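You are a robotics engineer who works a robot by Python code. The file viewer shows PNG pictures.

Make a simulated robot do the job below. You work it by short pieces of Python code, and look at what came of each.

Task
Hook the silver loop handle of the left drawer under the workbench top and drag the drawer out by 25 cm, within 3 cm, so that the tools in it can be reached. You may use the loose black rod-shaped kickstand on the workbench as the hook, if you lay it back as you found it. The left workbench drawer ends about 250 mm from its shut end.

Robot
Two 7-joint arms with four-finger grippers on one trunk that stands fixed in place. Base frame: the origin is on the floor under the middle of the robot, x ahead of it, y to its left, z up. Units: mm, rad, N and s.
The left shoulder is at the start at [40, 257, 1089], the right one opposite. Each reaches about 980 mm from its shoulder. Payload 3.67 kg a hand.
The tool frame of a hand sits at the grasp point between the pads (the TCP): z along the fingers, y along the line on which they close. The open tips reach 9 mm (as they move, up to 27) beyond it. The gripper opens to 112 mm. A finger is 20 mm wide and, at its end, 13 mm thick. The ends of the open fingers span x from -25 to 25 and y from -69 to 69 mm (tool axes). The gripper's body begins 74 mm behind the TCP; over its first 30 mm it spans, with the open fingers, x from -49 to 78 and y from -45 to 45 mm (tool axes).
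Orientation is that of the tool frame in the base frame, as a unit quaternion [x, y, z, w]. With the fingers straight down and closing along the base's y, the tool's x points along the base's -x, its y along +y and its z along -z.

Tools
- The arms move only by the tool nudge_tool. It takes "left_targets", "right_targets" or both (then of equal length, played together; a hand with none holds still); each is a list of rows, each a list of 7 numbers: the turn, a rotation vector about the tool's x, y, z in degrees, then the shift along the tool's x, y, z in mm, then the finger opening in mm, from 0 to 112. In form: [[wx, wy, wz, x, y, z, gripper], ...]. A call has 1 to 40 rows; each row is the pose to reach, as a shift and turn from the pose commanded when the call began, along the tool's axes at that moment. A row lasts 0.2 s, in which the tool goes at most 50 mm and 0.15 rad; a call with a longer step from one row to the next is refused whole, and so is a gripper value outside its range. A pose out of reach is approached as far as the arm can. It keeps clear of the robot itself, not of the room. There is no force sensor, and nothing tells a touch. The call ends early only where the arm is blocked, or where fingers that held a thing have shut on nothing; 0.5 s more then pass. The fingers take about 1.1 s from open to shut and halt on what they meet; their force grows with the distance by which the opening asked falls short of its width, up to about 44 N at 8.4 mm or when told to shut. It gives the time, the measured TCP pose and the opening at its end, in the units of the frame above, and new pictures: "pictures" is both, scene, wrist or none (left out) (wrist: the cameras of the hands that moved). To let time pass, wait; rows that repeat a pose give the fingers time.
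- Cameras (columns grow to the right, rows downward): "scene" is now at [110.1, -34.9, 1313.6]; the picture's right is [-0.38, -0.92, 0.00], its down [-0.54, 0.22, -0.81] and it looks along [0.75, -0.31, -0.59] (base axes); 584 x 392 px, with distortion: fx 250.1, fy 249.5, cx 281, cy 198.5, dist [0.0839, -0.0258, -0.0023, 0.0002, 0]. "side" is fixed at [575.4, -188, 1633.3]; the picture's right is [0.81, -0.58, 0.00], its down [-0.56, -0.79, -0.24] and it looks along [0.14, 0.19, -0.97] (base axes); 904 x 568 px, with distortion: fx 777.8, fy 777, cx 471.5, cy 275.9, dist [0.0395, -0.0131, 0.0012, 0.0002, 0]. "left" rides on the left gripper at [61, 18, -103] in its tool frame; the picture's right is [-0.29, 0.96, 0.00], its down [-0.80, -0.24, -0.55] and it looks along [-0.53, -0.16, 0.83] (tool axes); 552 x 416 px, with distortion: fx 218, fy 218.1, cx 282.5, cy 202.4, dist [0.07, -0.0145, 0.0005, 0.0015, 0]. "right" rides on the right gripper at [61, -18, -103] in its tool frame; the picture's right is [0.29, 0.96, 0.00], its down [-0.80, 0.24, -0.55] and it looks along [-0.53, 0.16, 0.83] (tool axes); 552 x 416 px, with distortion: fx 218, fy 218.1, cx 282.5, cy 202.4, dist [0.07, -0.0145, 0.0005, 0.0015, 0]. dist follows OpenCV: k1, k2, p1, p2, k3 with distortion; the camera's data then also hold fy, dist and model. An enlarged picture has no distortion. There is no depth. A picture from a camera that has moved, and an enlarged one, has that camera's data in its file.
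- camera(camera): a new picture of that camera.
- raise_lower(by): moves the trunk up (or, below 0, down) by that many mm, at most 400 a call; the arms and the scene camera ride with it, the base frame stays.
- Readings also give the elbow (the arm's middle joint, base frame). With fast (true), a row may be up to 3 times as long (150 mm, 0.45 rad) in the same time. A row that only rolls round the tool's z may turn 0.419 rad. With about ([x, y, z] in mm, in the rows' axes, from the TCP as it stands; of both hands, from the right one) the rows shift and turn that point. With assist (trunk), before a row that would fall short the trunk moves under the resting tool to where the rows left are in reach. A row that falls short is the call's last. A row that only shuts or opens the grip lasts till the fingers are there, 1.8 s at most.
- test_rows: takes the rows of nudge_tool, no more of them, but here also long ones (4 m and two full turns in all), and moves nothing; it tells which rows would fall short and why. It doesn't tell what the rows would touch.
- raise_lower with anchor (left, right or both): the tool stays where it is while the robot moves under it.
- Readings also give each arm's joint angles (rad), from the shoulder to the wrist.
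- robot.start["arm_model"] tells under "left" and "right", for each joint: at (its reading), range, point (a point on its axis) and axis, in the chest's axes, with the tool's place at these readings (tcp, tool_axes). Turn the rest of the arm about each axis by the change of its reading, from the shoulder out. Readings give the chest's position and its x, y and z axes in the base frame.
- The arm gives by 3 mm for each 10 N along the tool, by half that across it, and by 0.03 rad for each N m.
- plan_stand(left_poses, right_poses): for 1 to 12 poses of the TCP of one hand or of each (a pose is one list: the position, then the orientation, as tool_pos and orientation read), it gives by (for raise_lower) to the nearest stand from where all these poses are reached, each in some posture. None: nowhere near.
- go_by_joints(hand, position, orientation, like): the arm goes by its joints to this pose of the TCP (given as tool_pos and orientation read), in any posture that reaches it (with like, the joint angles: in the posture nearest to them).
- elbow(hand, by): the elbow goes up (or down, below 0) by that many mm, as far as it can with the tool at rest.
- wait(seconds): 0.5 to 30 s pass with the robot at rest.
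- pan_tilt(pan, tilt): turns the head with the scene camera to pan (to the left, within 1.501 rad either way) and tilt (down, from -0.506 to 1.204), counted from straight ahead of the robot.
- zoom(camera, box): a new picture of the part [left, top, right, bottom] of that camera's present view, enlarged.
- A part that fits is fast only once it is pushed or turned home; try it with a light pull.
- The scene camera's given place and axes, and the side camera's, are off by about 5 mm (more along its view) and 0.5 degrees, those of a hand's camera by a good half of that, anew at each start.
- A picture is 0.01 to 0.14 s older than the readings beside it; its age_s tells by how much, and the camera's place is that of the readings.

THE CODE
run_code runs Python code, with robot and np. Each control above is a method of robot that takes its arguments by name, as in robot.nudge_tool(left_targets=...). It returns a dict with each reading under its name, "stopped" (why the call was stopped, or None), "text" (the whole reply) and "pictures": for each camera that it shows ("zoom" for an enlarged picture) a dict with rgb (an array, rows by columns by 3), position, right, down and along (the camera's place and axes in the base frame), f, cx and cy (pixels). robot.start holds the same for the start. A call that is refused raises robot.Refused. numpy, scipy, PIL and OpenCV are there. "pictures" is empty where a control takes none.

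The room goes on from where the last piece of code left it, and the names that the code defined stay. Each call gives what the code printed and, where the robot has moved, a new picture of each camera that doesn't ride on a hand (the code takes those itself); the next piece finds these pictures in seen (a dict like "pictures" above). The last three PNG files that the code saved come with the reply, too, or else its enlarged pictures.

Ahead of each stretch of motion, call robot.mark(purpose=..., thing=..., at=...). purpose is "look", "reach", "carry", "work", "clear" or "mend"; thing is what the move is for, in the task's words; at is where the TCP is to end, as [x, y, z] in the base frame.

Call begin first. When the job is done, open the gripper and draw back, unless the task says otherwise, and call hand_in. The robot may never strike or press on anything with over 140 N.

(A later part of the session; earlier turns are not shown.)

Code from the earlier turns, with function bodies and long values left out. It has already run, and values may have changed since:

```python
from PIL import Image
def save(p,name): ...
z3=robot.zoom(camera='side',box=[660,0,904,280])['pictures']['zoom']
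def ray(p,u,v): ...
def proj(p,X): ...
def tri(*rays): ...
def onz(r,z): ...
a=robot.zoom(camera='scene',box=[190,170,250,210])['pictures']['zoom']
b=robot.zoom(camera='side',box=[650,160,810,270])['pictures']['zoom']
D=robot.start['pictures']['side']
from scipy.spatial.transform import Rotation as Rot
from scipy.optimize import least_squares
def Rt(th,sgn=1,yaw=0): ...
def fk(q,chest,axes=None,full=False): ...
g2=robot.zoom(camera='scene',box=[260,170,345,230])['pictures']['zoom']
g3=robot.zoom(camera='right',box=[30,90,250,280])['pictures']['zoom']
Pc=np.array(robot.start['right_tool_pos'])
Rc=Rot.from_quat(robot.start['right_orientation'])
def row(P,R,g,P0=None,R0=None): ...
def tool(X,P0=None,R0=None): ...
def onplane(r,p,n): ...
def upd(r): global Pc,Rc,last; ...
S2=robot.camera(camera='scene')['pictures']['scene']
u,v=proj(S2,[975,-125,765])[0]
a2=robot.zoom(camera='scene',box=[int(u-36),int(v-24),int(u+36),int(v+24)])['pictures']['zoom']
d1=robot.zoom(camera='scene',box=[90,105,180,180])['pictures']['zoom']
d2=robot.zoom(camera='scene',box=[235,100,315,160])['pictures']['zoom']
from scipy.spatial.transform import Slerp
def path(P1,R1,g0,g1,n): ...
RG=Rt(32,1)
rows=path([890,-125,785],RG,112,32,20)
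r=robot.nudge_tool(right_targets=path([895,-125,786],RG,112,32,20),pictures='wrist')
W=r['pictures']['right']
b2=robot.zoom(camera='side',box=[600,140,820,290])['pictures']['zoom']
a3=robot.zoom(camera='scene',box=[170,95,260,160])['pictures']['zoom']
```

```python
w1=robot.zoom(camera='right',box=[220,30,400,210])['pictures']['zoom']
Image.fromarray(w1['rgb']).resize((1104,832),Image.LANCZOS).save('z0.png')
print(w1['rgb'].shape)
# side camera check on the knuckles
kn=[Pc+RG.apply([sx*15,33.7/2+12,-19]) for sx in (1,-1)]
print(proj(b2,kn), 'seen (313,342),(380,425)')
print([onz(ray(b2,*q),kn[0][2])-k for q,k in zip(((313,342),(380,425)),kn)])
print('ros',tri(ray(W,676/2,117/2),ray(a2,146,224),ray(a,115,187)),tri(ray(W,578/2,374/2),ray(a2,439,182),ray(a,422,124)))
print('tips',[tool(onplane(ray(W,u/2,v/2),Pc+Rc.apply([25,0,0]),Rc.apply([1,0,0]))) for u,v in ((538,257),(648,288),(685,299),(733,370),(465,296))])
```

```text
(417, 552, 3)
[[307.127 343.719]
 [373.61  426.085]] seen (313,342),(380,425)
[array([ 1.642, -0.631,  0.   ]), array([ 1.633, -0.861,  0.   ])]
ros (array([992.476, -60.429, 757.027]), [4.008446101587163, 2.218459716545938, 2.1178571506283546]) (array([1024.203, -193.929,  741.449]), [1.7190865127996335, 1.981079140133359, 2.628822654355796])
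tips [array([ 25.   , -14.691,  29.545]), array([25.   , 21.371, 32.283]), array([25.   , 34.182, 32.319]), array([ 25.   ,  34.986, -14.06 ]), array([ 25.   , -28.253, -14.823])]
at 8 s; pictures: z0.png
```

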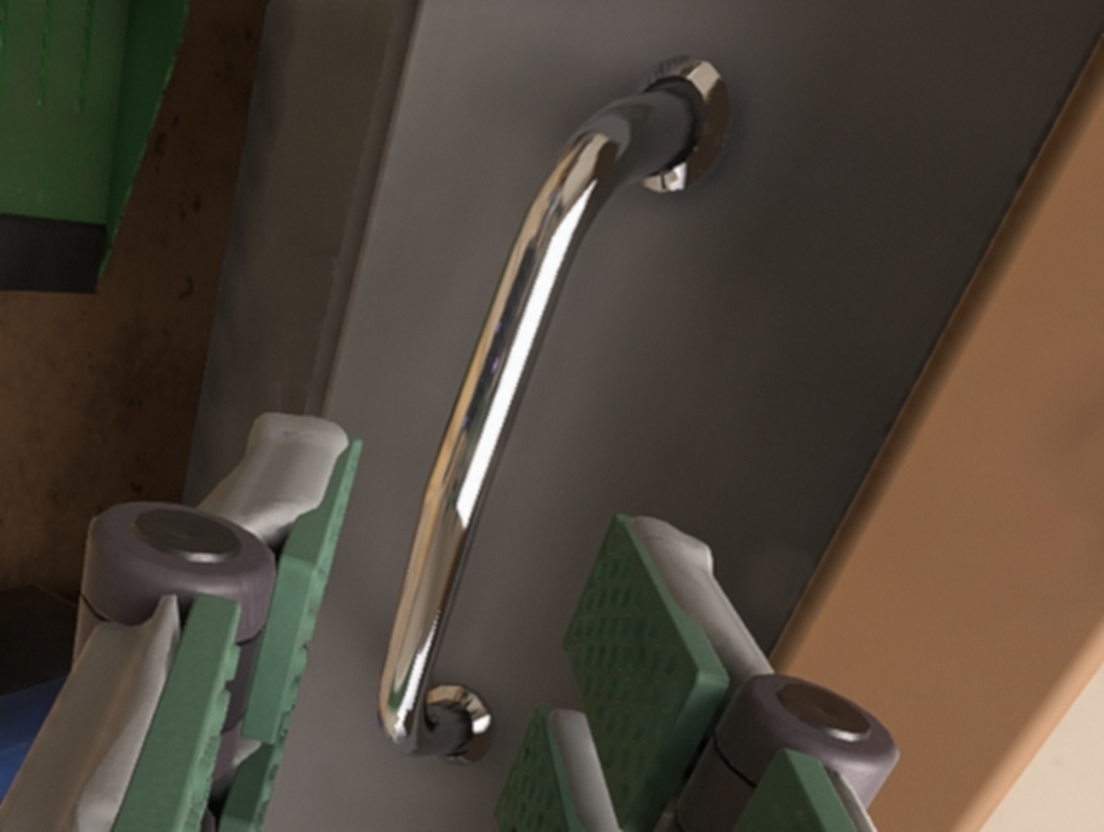

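```python
def adj(p,d):
    M=np.stack([p['right'],p['down'],p['along']],1)
    q=dict(p);q['position']=np.array(p['position'])+M@d[:3]
    M2=M@Rot.from_rotvec(np.radians(d[3:])).as_matrix()
    q['right'],q['down'],q['along']=M2.T;return q
Ps0=np.array(robot.start['right_tool_pos']);Rs0=Rot.from_quat(robot.start['right_orientation'])
Pp,Rp=Pc.copy(),Rc
def w(u,v): return (u/2-.25,v*417/832-.25)
def res(x):
    cs,cd,cw=x[:6],x[6:12],x[12:18]
    xr,yc,zh,hw,xb,xe,ze,zt,kx,ky,kz,tz,ky0,kz0=x[18:32]
    out=list(cs/[4,4,6,.4,.4,.4])+list(cd/[4,4,6,.4,.4,.4])+list(cw/[2,2,3,.25,.25,.25])
    out+=[(kx-26)/1,(ky-12)/1.5,(kz+19)/2,(tz-27)/1,(kz0+37)/2,(ky0-ky)/.7]
    def P(p,c,X,uv,s): out.extend((proj(adj(p,c),X)[0]-uv)/s)
    def L(p,c,X,uv,s):
        o,d=ray(adj(p,c),*uv);n=np.cross(d,[0,1,0]);n/=np.linalg.norm(n);out.append(np.dot(np.array(X)-o,n)/s)
    rl,rr,m=[xr,yc+hw,zh],[xr,yc-hw,zh],[xb,yc,zh]
    P(a,cs,rl,(115,187),2);P(a,cs,rr,(422,124),2);P(a,cs,m,(292,205),3)
    P(a2,cs,rl,(146,224),2);P(a2,cs,rr,(439,182),2);P(a2,cs,m,(314,241),3)
    P(b,cd,m,(338,327),3)
    P(w1,cw,rl,w(682,125),1.5);P(w1,cw,rr,w(456,724),1.5);P(w1,cw,m,w(452,508),np.array([1.5,5]))
    for q in [(0,138),(584,27)]:L(a,cs,[xe,0,ze],q,1)
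    for q in [(0,139),(584,66)]:L(a2,cs,[xe,0,ze],q,1)
    for q in [(151,0),(621,571)]:L(b,cd,[xe,0,ze],q,1)
    for q in [w(1104,32),w(772,664)]:L(w1,cw,[xe,0,ze],q,.7)
    T=lambda v:Pp+Rp.apply(v);T0=lambda v:Ps0+Rs0.apply(v);h=33.7/2
    P(w1,cw,T([kx,-h-ky,kz]),w(186,532),2);P(w1,cw,T([kx,h+ky,kz]),w(823,710),2)
    P(w1,cw,T([25,-h,tz]),w(361,440),2.5);P(w1,cw,T([25,h,tz]),w(618,516),2.5)
    P(b2,cd,T([15,h+ky,kz]),(313,344),3);P(b2,cd,T([-15,h+ky,kz]),(380,426),3)
    P(g3,cw,T0([kx,-56-ky0,kz0]),(152,92),4);P(g3,cw,T0([25,-56,9]),(373,49),4)
    P(g2,cs,T0([kx,-56-ky0,kz0]),(508,163),4);P(g2,cs,T0([kx,56+ky0,kz0]),(141,254),4);P(g2,cs,T0([25,56,9]),(172,358),4)
    return np.array(out)
x0=np.r_[np.zeros(18),1002,-126,752,64,964,949,815,855,26,12,-19,27,12,-37]
sol=least_squares(res,x0);print(sol.cost,sol.x[:18].reshape(3,6));print(dict(zip('xr,yc,zh,hw,xb,xe,ze,zt,kx,ky,kz,tz,ky0,kz0'.split(','),sol.x[18:].round(1))))
print(np.sqrt(np.diag(np.linalg.pinv(sol.jac.T@sol.jac)))[18:]);print(sol.fun.round(1))
print('bar dia',48/4041*np.linalg.norm(np.array([964,-125,752])-b['position'])*0.93)
```

```text
9.133072422935232 [[ 0.851  2.866  4.411  0.073 -0.345 -0.377]
 [-0.015 -0.318 -0.621  0.025 -0.056 -0.037]
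 [-2.078  0.258  0.536 -0.144 -0.15   0.014]]
{'xr': np.float64(1008.1), 'yc': np.float64(-121.8), 'zh': np.float64(746.6), 'hw': np.float64(64.3), 'xb': np.float64(965.9), 'xe': np.float64(952.3), 'ze': np.float64(810.9), 'zt': np.float64(-14510.0), 'kx': np.float64(25.7), 'ky': np.float64(13.1), 'kz': np.float64(-18.4), 'tz': np.float64(27.0), 'ky0': np.float64(12.8), 'kz0': np.float64(-39.0)}
[1.865 0.615 0.976 0.426 1.446 1.399 0.801 0.    0.514 0.389 1.106 0.899
 0.629 1.03 ]
[ 0.2  0.7  0.7  0.2 -0.9 -0.9 -0.  -0.1 -0.1  0.1 -0.1 -0.1 -1.   0.1
  0.2 -0.6 -0.6  0.1 -0.3  0.7  0.3 -0.  -1.  -0.4 -0.1 -1.1  0.1 -0.4
 -0.4  0.4 -0.   0.2  0.2  0.2 -0.8 -0.6 -0.3  0.1 -1.3 -0.1  0.6  0.6
  0.2 -1.2 -0.7 -0.2 -0.7  0.   0.2  0.4  1.  -0.2  0.1  0.1 -0.3  0.2
  0.3 -0.1 -0.2  0.2  0.1  0.  -0.1  0.1 -0.2 -0.5  0.5 -0.5 -0.1  0.4
  0.1  0.3  0.8 -0.8]
bar dia 10.66267265422744
at 8 s; pictures: none, as the robot has not moved
```

```python
CS,CD,CW=sol.x[:6],sol.x[6:12],sol.x[12:18]
G=np.array([962.5,-122,749.5])
rows=path(G,Rc,32,32,8)
t=robot.test_rows(right_targets=rows)['text'];print(t)
if t.startswith('every'):
    robot.mark(purpose='reach',thing='silver loop handle of the left drawer',at=G.tolist())
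    r=robot.nudge_tool(right_targets=rows,pictures='wrist');print(r['text']);upd(r)
    W2=r['pictures']['right'];Image.fromarray(W2['rgb']).resize((1104,832),Image.LANCZOS).save('z0.png')
    b3=robot.zoom(camera='side',box=[600,140,820,290])['pictures']['zoom'];save(b3,'z1.png')
    print(proj(adj(W2,CW),[[966,-121.8,746.6],[1008,-57.5,746.6],[1008,-186,746.6]])*2)
```

```text
every row is in reach
t: 10.4
left_tool_pos: [605.0, 220.4, 738.7]
left_orientation: [0.0, 1.0, 0.0, -0.001]
left_finger_gap: 111.9
left_joint angles: [1.196, 0.667, -0.878, 1.62, 1.265, -2.016, 0.778]
left_elbow: [321.1, 454.7, 800.6]
right_tool_pos: [962.8, -121.9, 748.3]
right_orientation: [0.618, 0.618, 0.343, 0.343]
right_finger_gap: 33.7
right_joint angles: [1.438, 0.075, -1.169, 0.527, -2.505, 0.74, -0.942]
right_elbow: [391.8, -251.0, 852.3]
right joints allow a turn about the tool's z of: [4.014, -2.094]
trunk travel left (down, up): [-9.0, 505.0]
chest position: [4.3, 0.5, 887.3]
chest axes: [[1.0, 0.0, -0.006], [0.0, 1.0, -0.0008], [0.006, 0.0008, 1.0]]
head pan, tilt: [-0.391, 0.625]
[[567.668 380.89 ]
 [711.333 144.369]
 [573.172 471.974]]
at 10 s; pictures: scene, side, z0.png, z1.png
```

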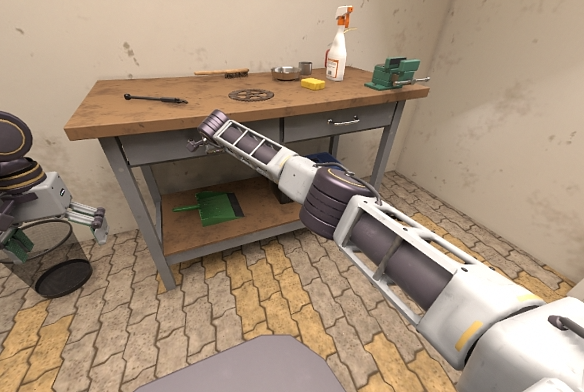

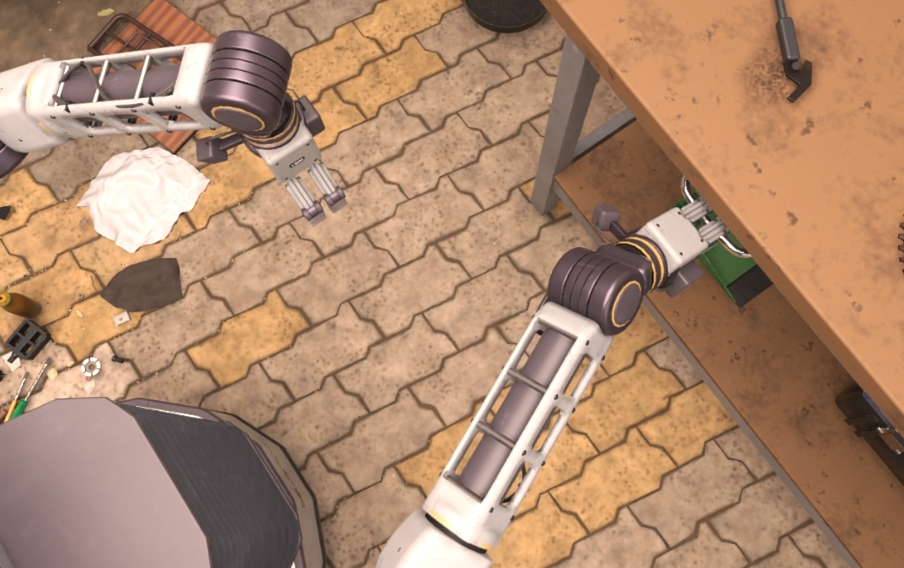

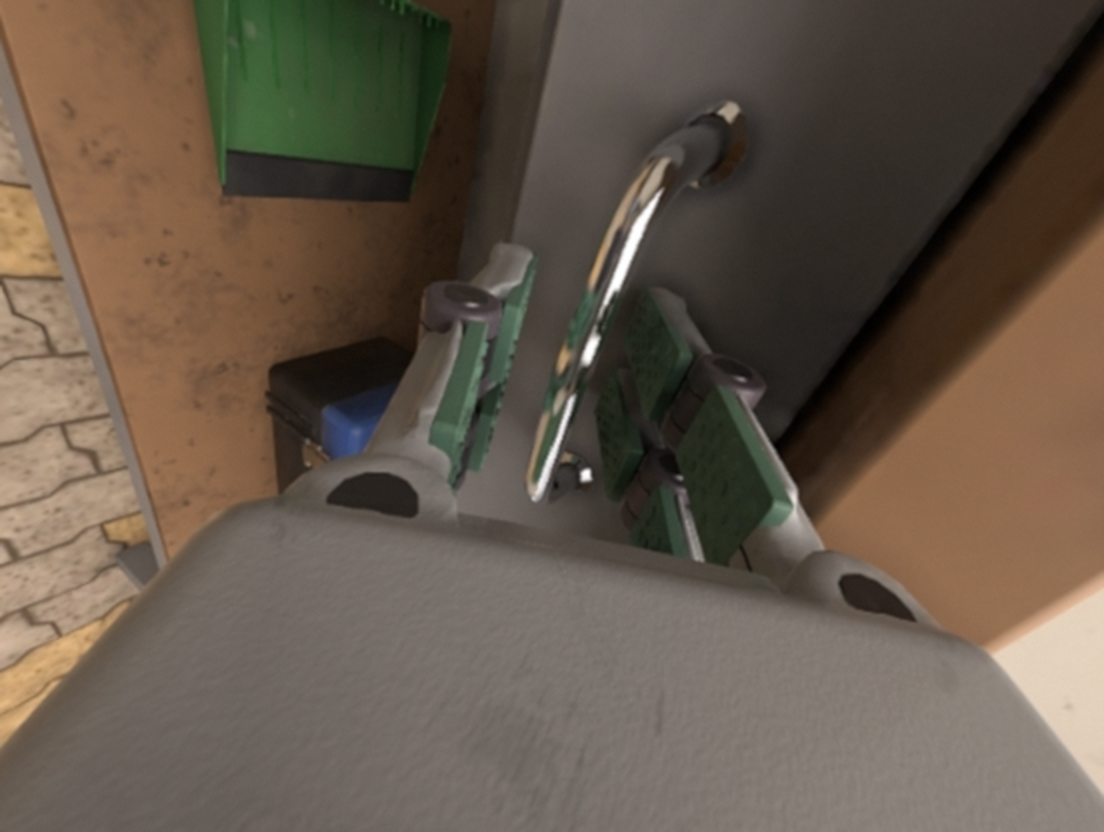

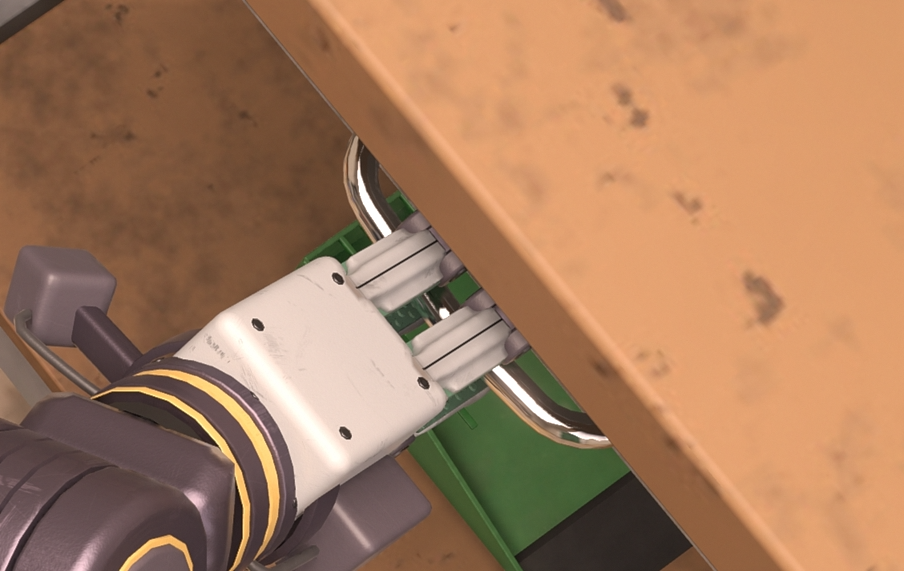

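```python
robot.mark(purpose='reach',thing='silver loop handle of the left drawer',at=G.tolist())
r=robot.nudge_tool(right_targets=[[0,0,0,0,0,0,0]],pictures='wrist');print(r['text']);upd(r)
W3=r['pictures']['right'];Image.fromarray(W3['rgb']).resize((1104,832),Image.LANCZOS).save('z0.png')
Pg=Pc.copy()
print('edge',[onz(ray(adj(z3,CD),*q),851) for q in [(124,0),(595,571)]])
print(robot.test_rows(right_targets=path(Pc+[-250,0,0],Rc,0,0,20))['text'])
```

```text
t: 11.2
left_tool_pos: [604.9, 220.4, 738.8]
left_orientation: [0.0, 1.0, 0.0, -0.001]
left_finger_gap: 111.9
left_joint angles: [1.196, 0.667, -0.878, 1.62, 1.265, -2.016, 0.778]
left_elbow: [321.1, 454.7, 800.6]
right_tool_pos: [961.7, -120.9, 749.7]
right_orientation: [0.619, 0.618, 0.343, 0.343]
right_finger_gap: 11.5
right_joint angles: [1.436, 0.079, -1.169, 0.536, -2.506, 0.745, -0.937]
right_elbow: [392.5, -254.3, 852.2]
right joints allow a turn about the tool's z of: [4.014, -2.094]
trunk travel left (down, up): [-9.0, 505.0]
chest position: [4.1, 0.5, 887.3]
chest axes: [[1.0, 0.0, -0.0057], [0.0, 1.0, -0.0008], [0.0057, 0.0008, 1.0]]
head pan, tilt: [-0.391, 0.625]
edge [array([949.673, 172.173, 851.   ]), array([ 948.328, -225.613,  851.   ])]
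every row is in reach
at 11 s; pictures: scene, side, z0.png
```

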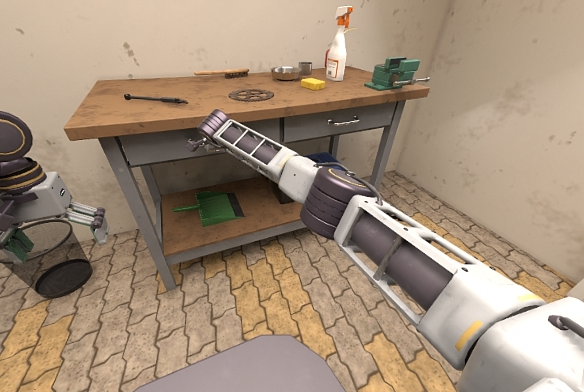

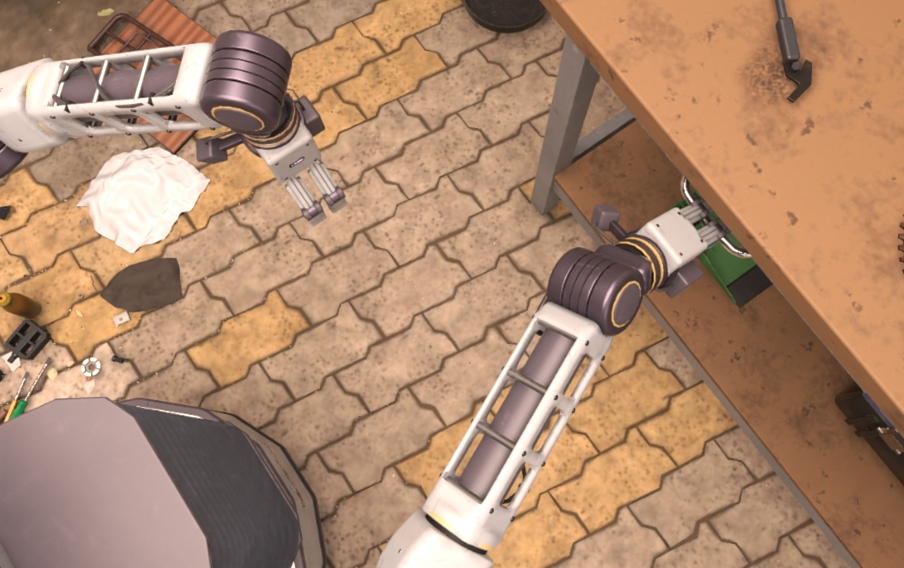

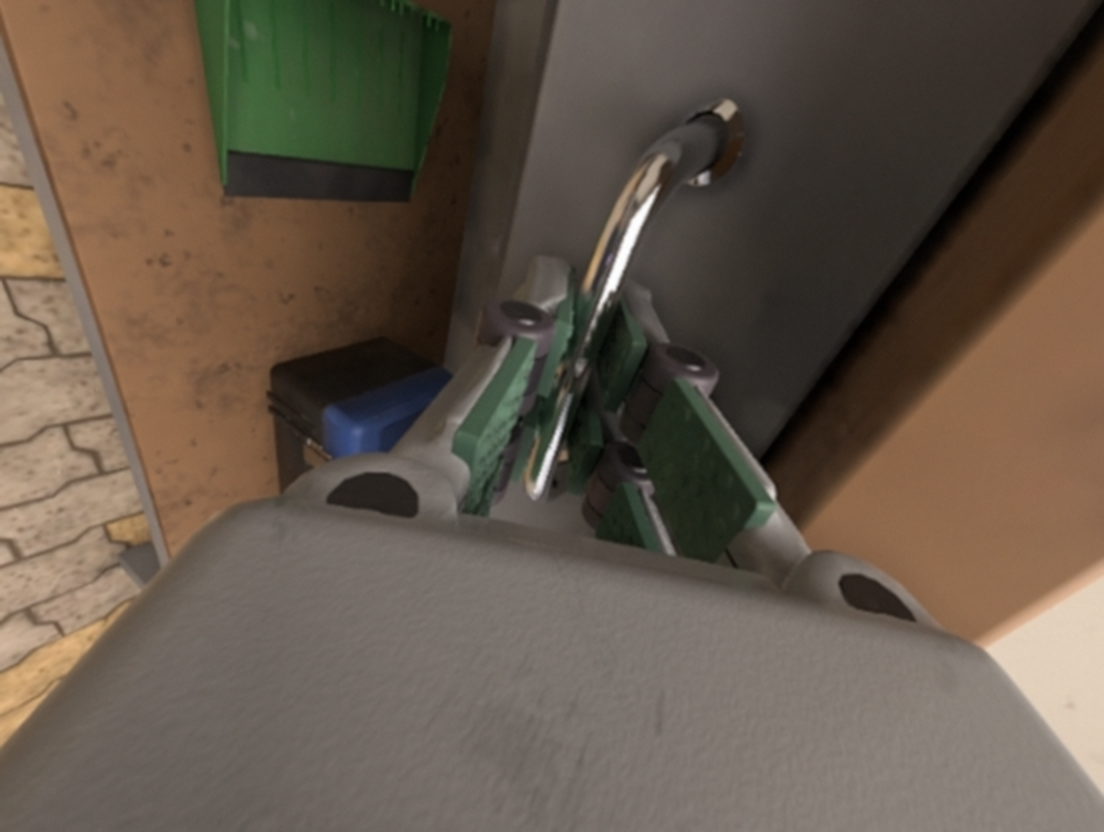

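```python
E=Pc+[-250,0.8,0]
robot.mark(purpose='work',thing='left drawer',at=E.tolist())
r=robot.nudge_tool(right_targets=path(E,Rc,0,0,24),pictures='wrist');print(r['text']);upd(r)
W4=r['pictures']['right'];Image.fromarray(W4['rgb']).resize((1104,832),Image.LANCZOS).save('z0.png')
u,v=proj(D,Pc+[20,0,0])[0]
b4=robot.zoom(camera='side',box=[int(u-110),int(v-75),int(u+110),int(v+75)])['pictures']['zoom'];save(b4,'z1.png')
print(Pc-Pg,proj(adj(b4,CD),[[716,-121,746.6],[758,-56.7,746.6],[758,-185.3,746.6]]))
```

```text
t: 16.4
left_tool_pos: [605.0, 220.1, 738.7]
left_orientation: [0.0, 1.0, 0.0, -0.001]
left_finger_gap: 111.9
left_joint angles: [1.196, 0.665, -0.88, 1.616, 1.265, -2.016, 0.778]
left_elbow: [321.1, 454.7, 800.6]
right_tool_pos: [711.3, -122.7, 749.7]
right_orientation: [0.619, 0.616, 0.343, 0.345]
right_finger_gap: 11.5
right_joint angles: [1.206, 0.693, -1.199, 1.878, -2.716, 1.307, -0.428]
right_elbow: [317.8, -458.3, 796.4]
right joints allow a turn about the tool's z of: [3.665, -3.316]
trunk travel left (down, up): [-9.0, 505.0]
chest position: [4.5, -0.2, 887.8]
chest axes: [[1.0, 0.0, -0.0053], [0.0, 1.0, -0.0004], [0.0053, 0.0004, 1.0]]
head pan, tilt: [-0.391, 0.625]
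[-250.4   -1.8    0. ] [[410.693 316.199]
 [395.715  69.222]
 [651.024 408.907]]
at 16 s; pictures: scene, side, z0.png, z1.png
```

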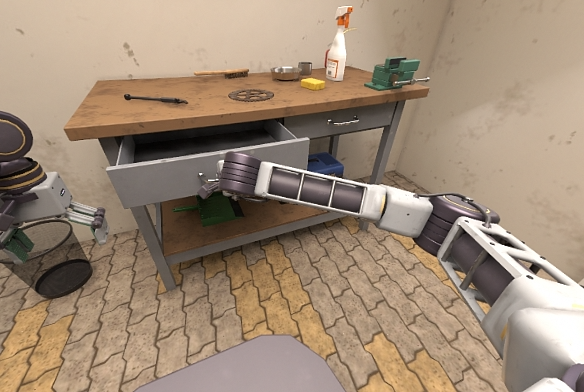

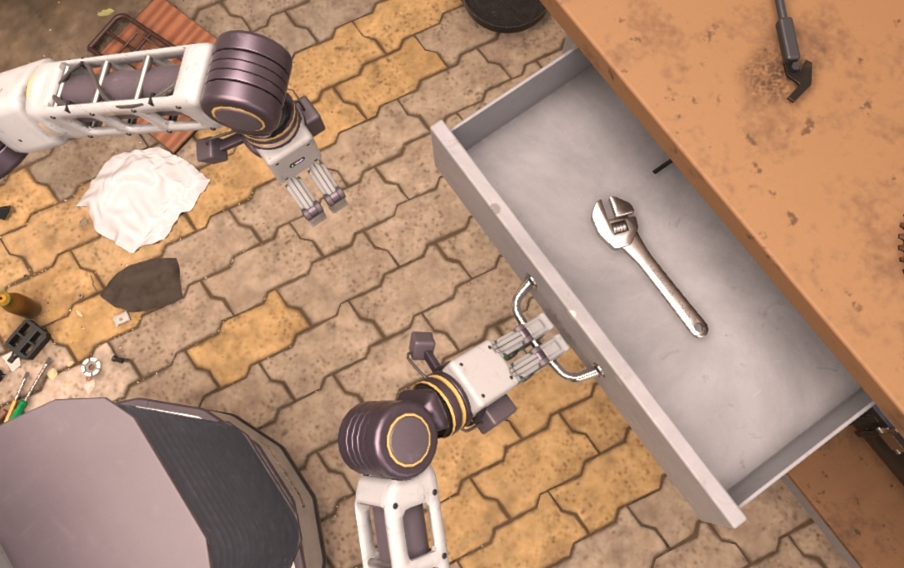

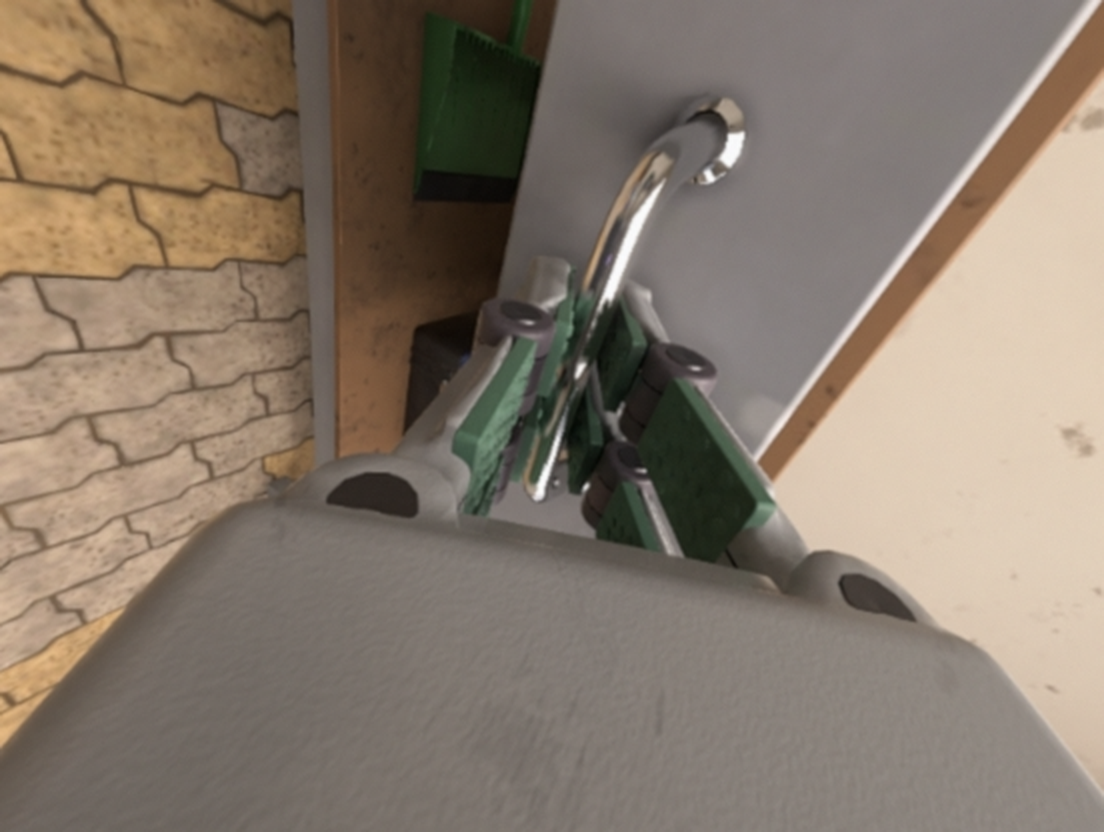

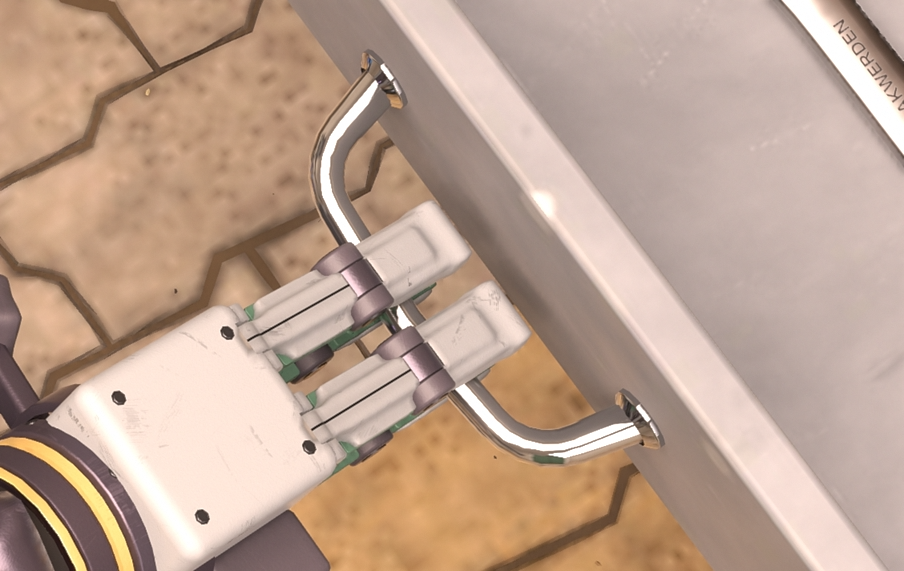

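```python
rows=[[0,0,0,0,0,0,32]]
n=9
for i in range(1,n+1):
    t=i/n;s=t*t*(3-2*t)
    rows.append([0,0,0,0,0,-110*s,32 if 110*s<40 else min(112,32+(i-3)*20)])
t=robot.test_rows(right_targets=rows)['text'];print(t)
if t.startswith('every'):
    robot.mark(purpose='clear',thing='silver loop handle of the left drawer',at=(Pc+Rc.apply([0,0,-110])).tolist())
    r=robot.nudge_tool(right_targets=rows);print(r['text']);upd(r)
    b5=robot.zoom(camera='side',box=[480,265,660,395])['pictures']['zoom'];save(b5,'z0.png')
    s5=robot.zoom(camera='scene',box=[50,0,440,262])['pictures']['zoom'];save(s5,'z1.png')
```

```text
every row is in reach
t: 19.3
left_tool_pos: [605.0, 219.9, 738.8]
left_orientation: [0.0, 1.0, 0.0, -0.001]
left_finger_gap: 111.9
left_joint angles: [1.196, 0.665, -0.88, 1.616, 1.265, -2.016, 0.777]
left_elbow: [321.1, 454.7, 800.6]
right_tool_pos: [615.1, -120.9, 808.7]
right_orientation: [0.617, 0.62, 0.343, 0.344]
right_finger_gap: 112.2
right_joint angles: [1.241, 0.789, -1.131, 2.176, -2.625, 1.524, -0.38]
right_elbow: [299.6, -487.9, 815.0]
right joints allow a turn about the tool's z of: [3.665, -3.316]
trunk travel left (down, up): [-9.0, 505.0]
chest position: [4.1, -0.4, 887.8]
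chest axes: [[1.0, 0.0, -0.0049], [0.0, 1.0, -0.0001], [0.0049, 0.0001, 1.0]]
head pan, tilt: [-0.391, 0.625]
at 19 s; pictures: scene, side, z0.png, z1.png
```

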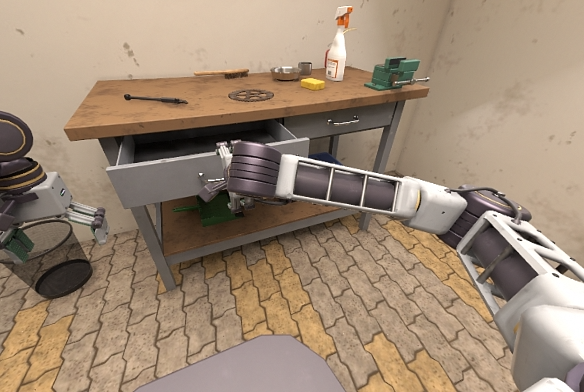

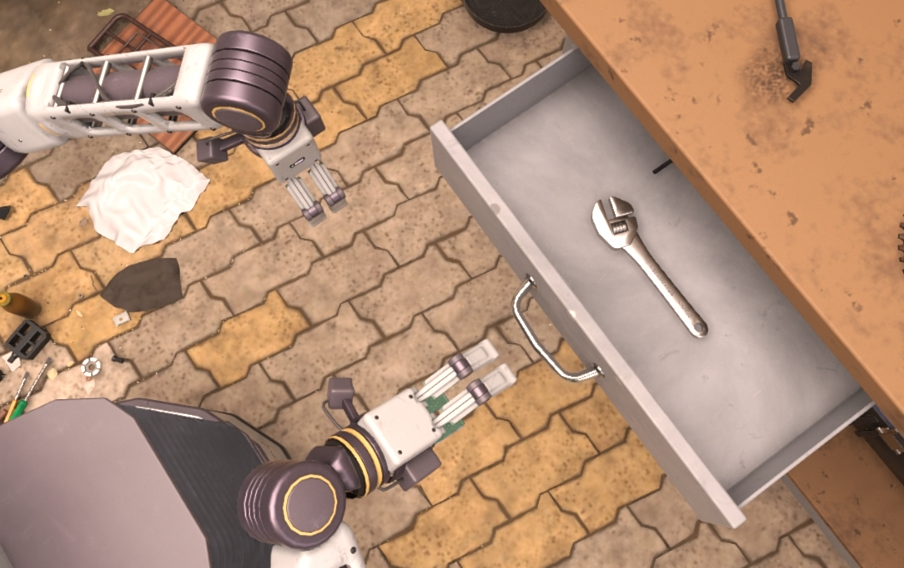

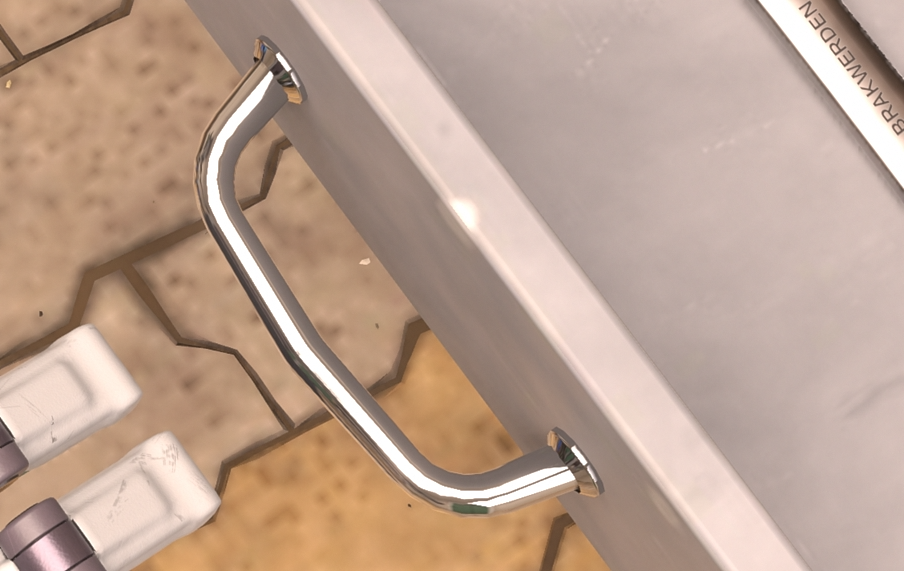

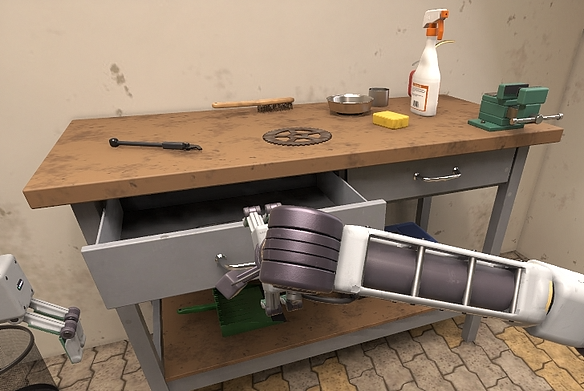

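```python
A=onz(ray(adj(b,CD),338,327),746.6);B=onz(ray(adj(b5,CD),301,347),746.6);print(A,B,np.linalg.norm(A-B))
```

```text
[ 966.004 -121.92   746.6  ] [ 712.928 -120.248  746.6  ] 253.08131177371865
at 19 s; pictures: none, as the robot has not moved
```

Request:
hand_in()

```text
Handed in.
```

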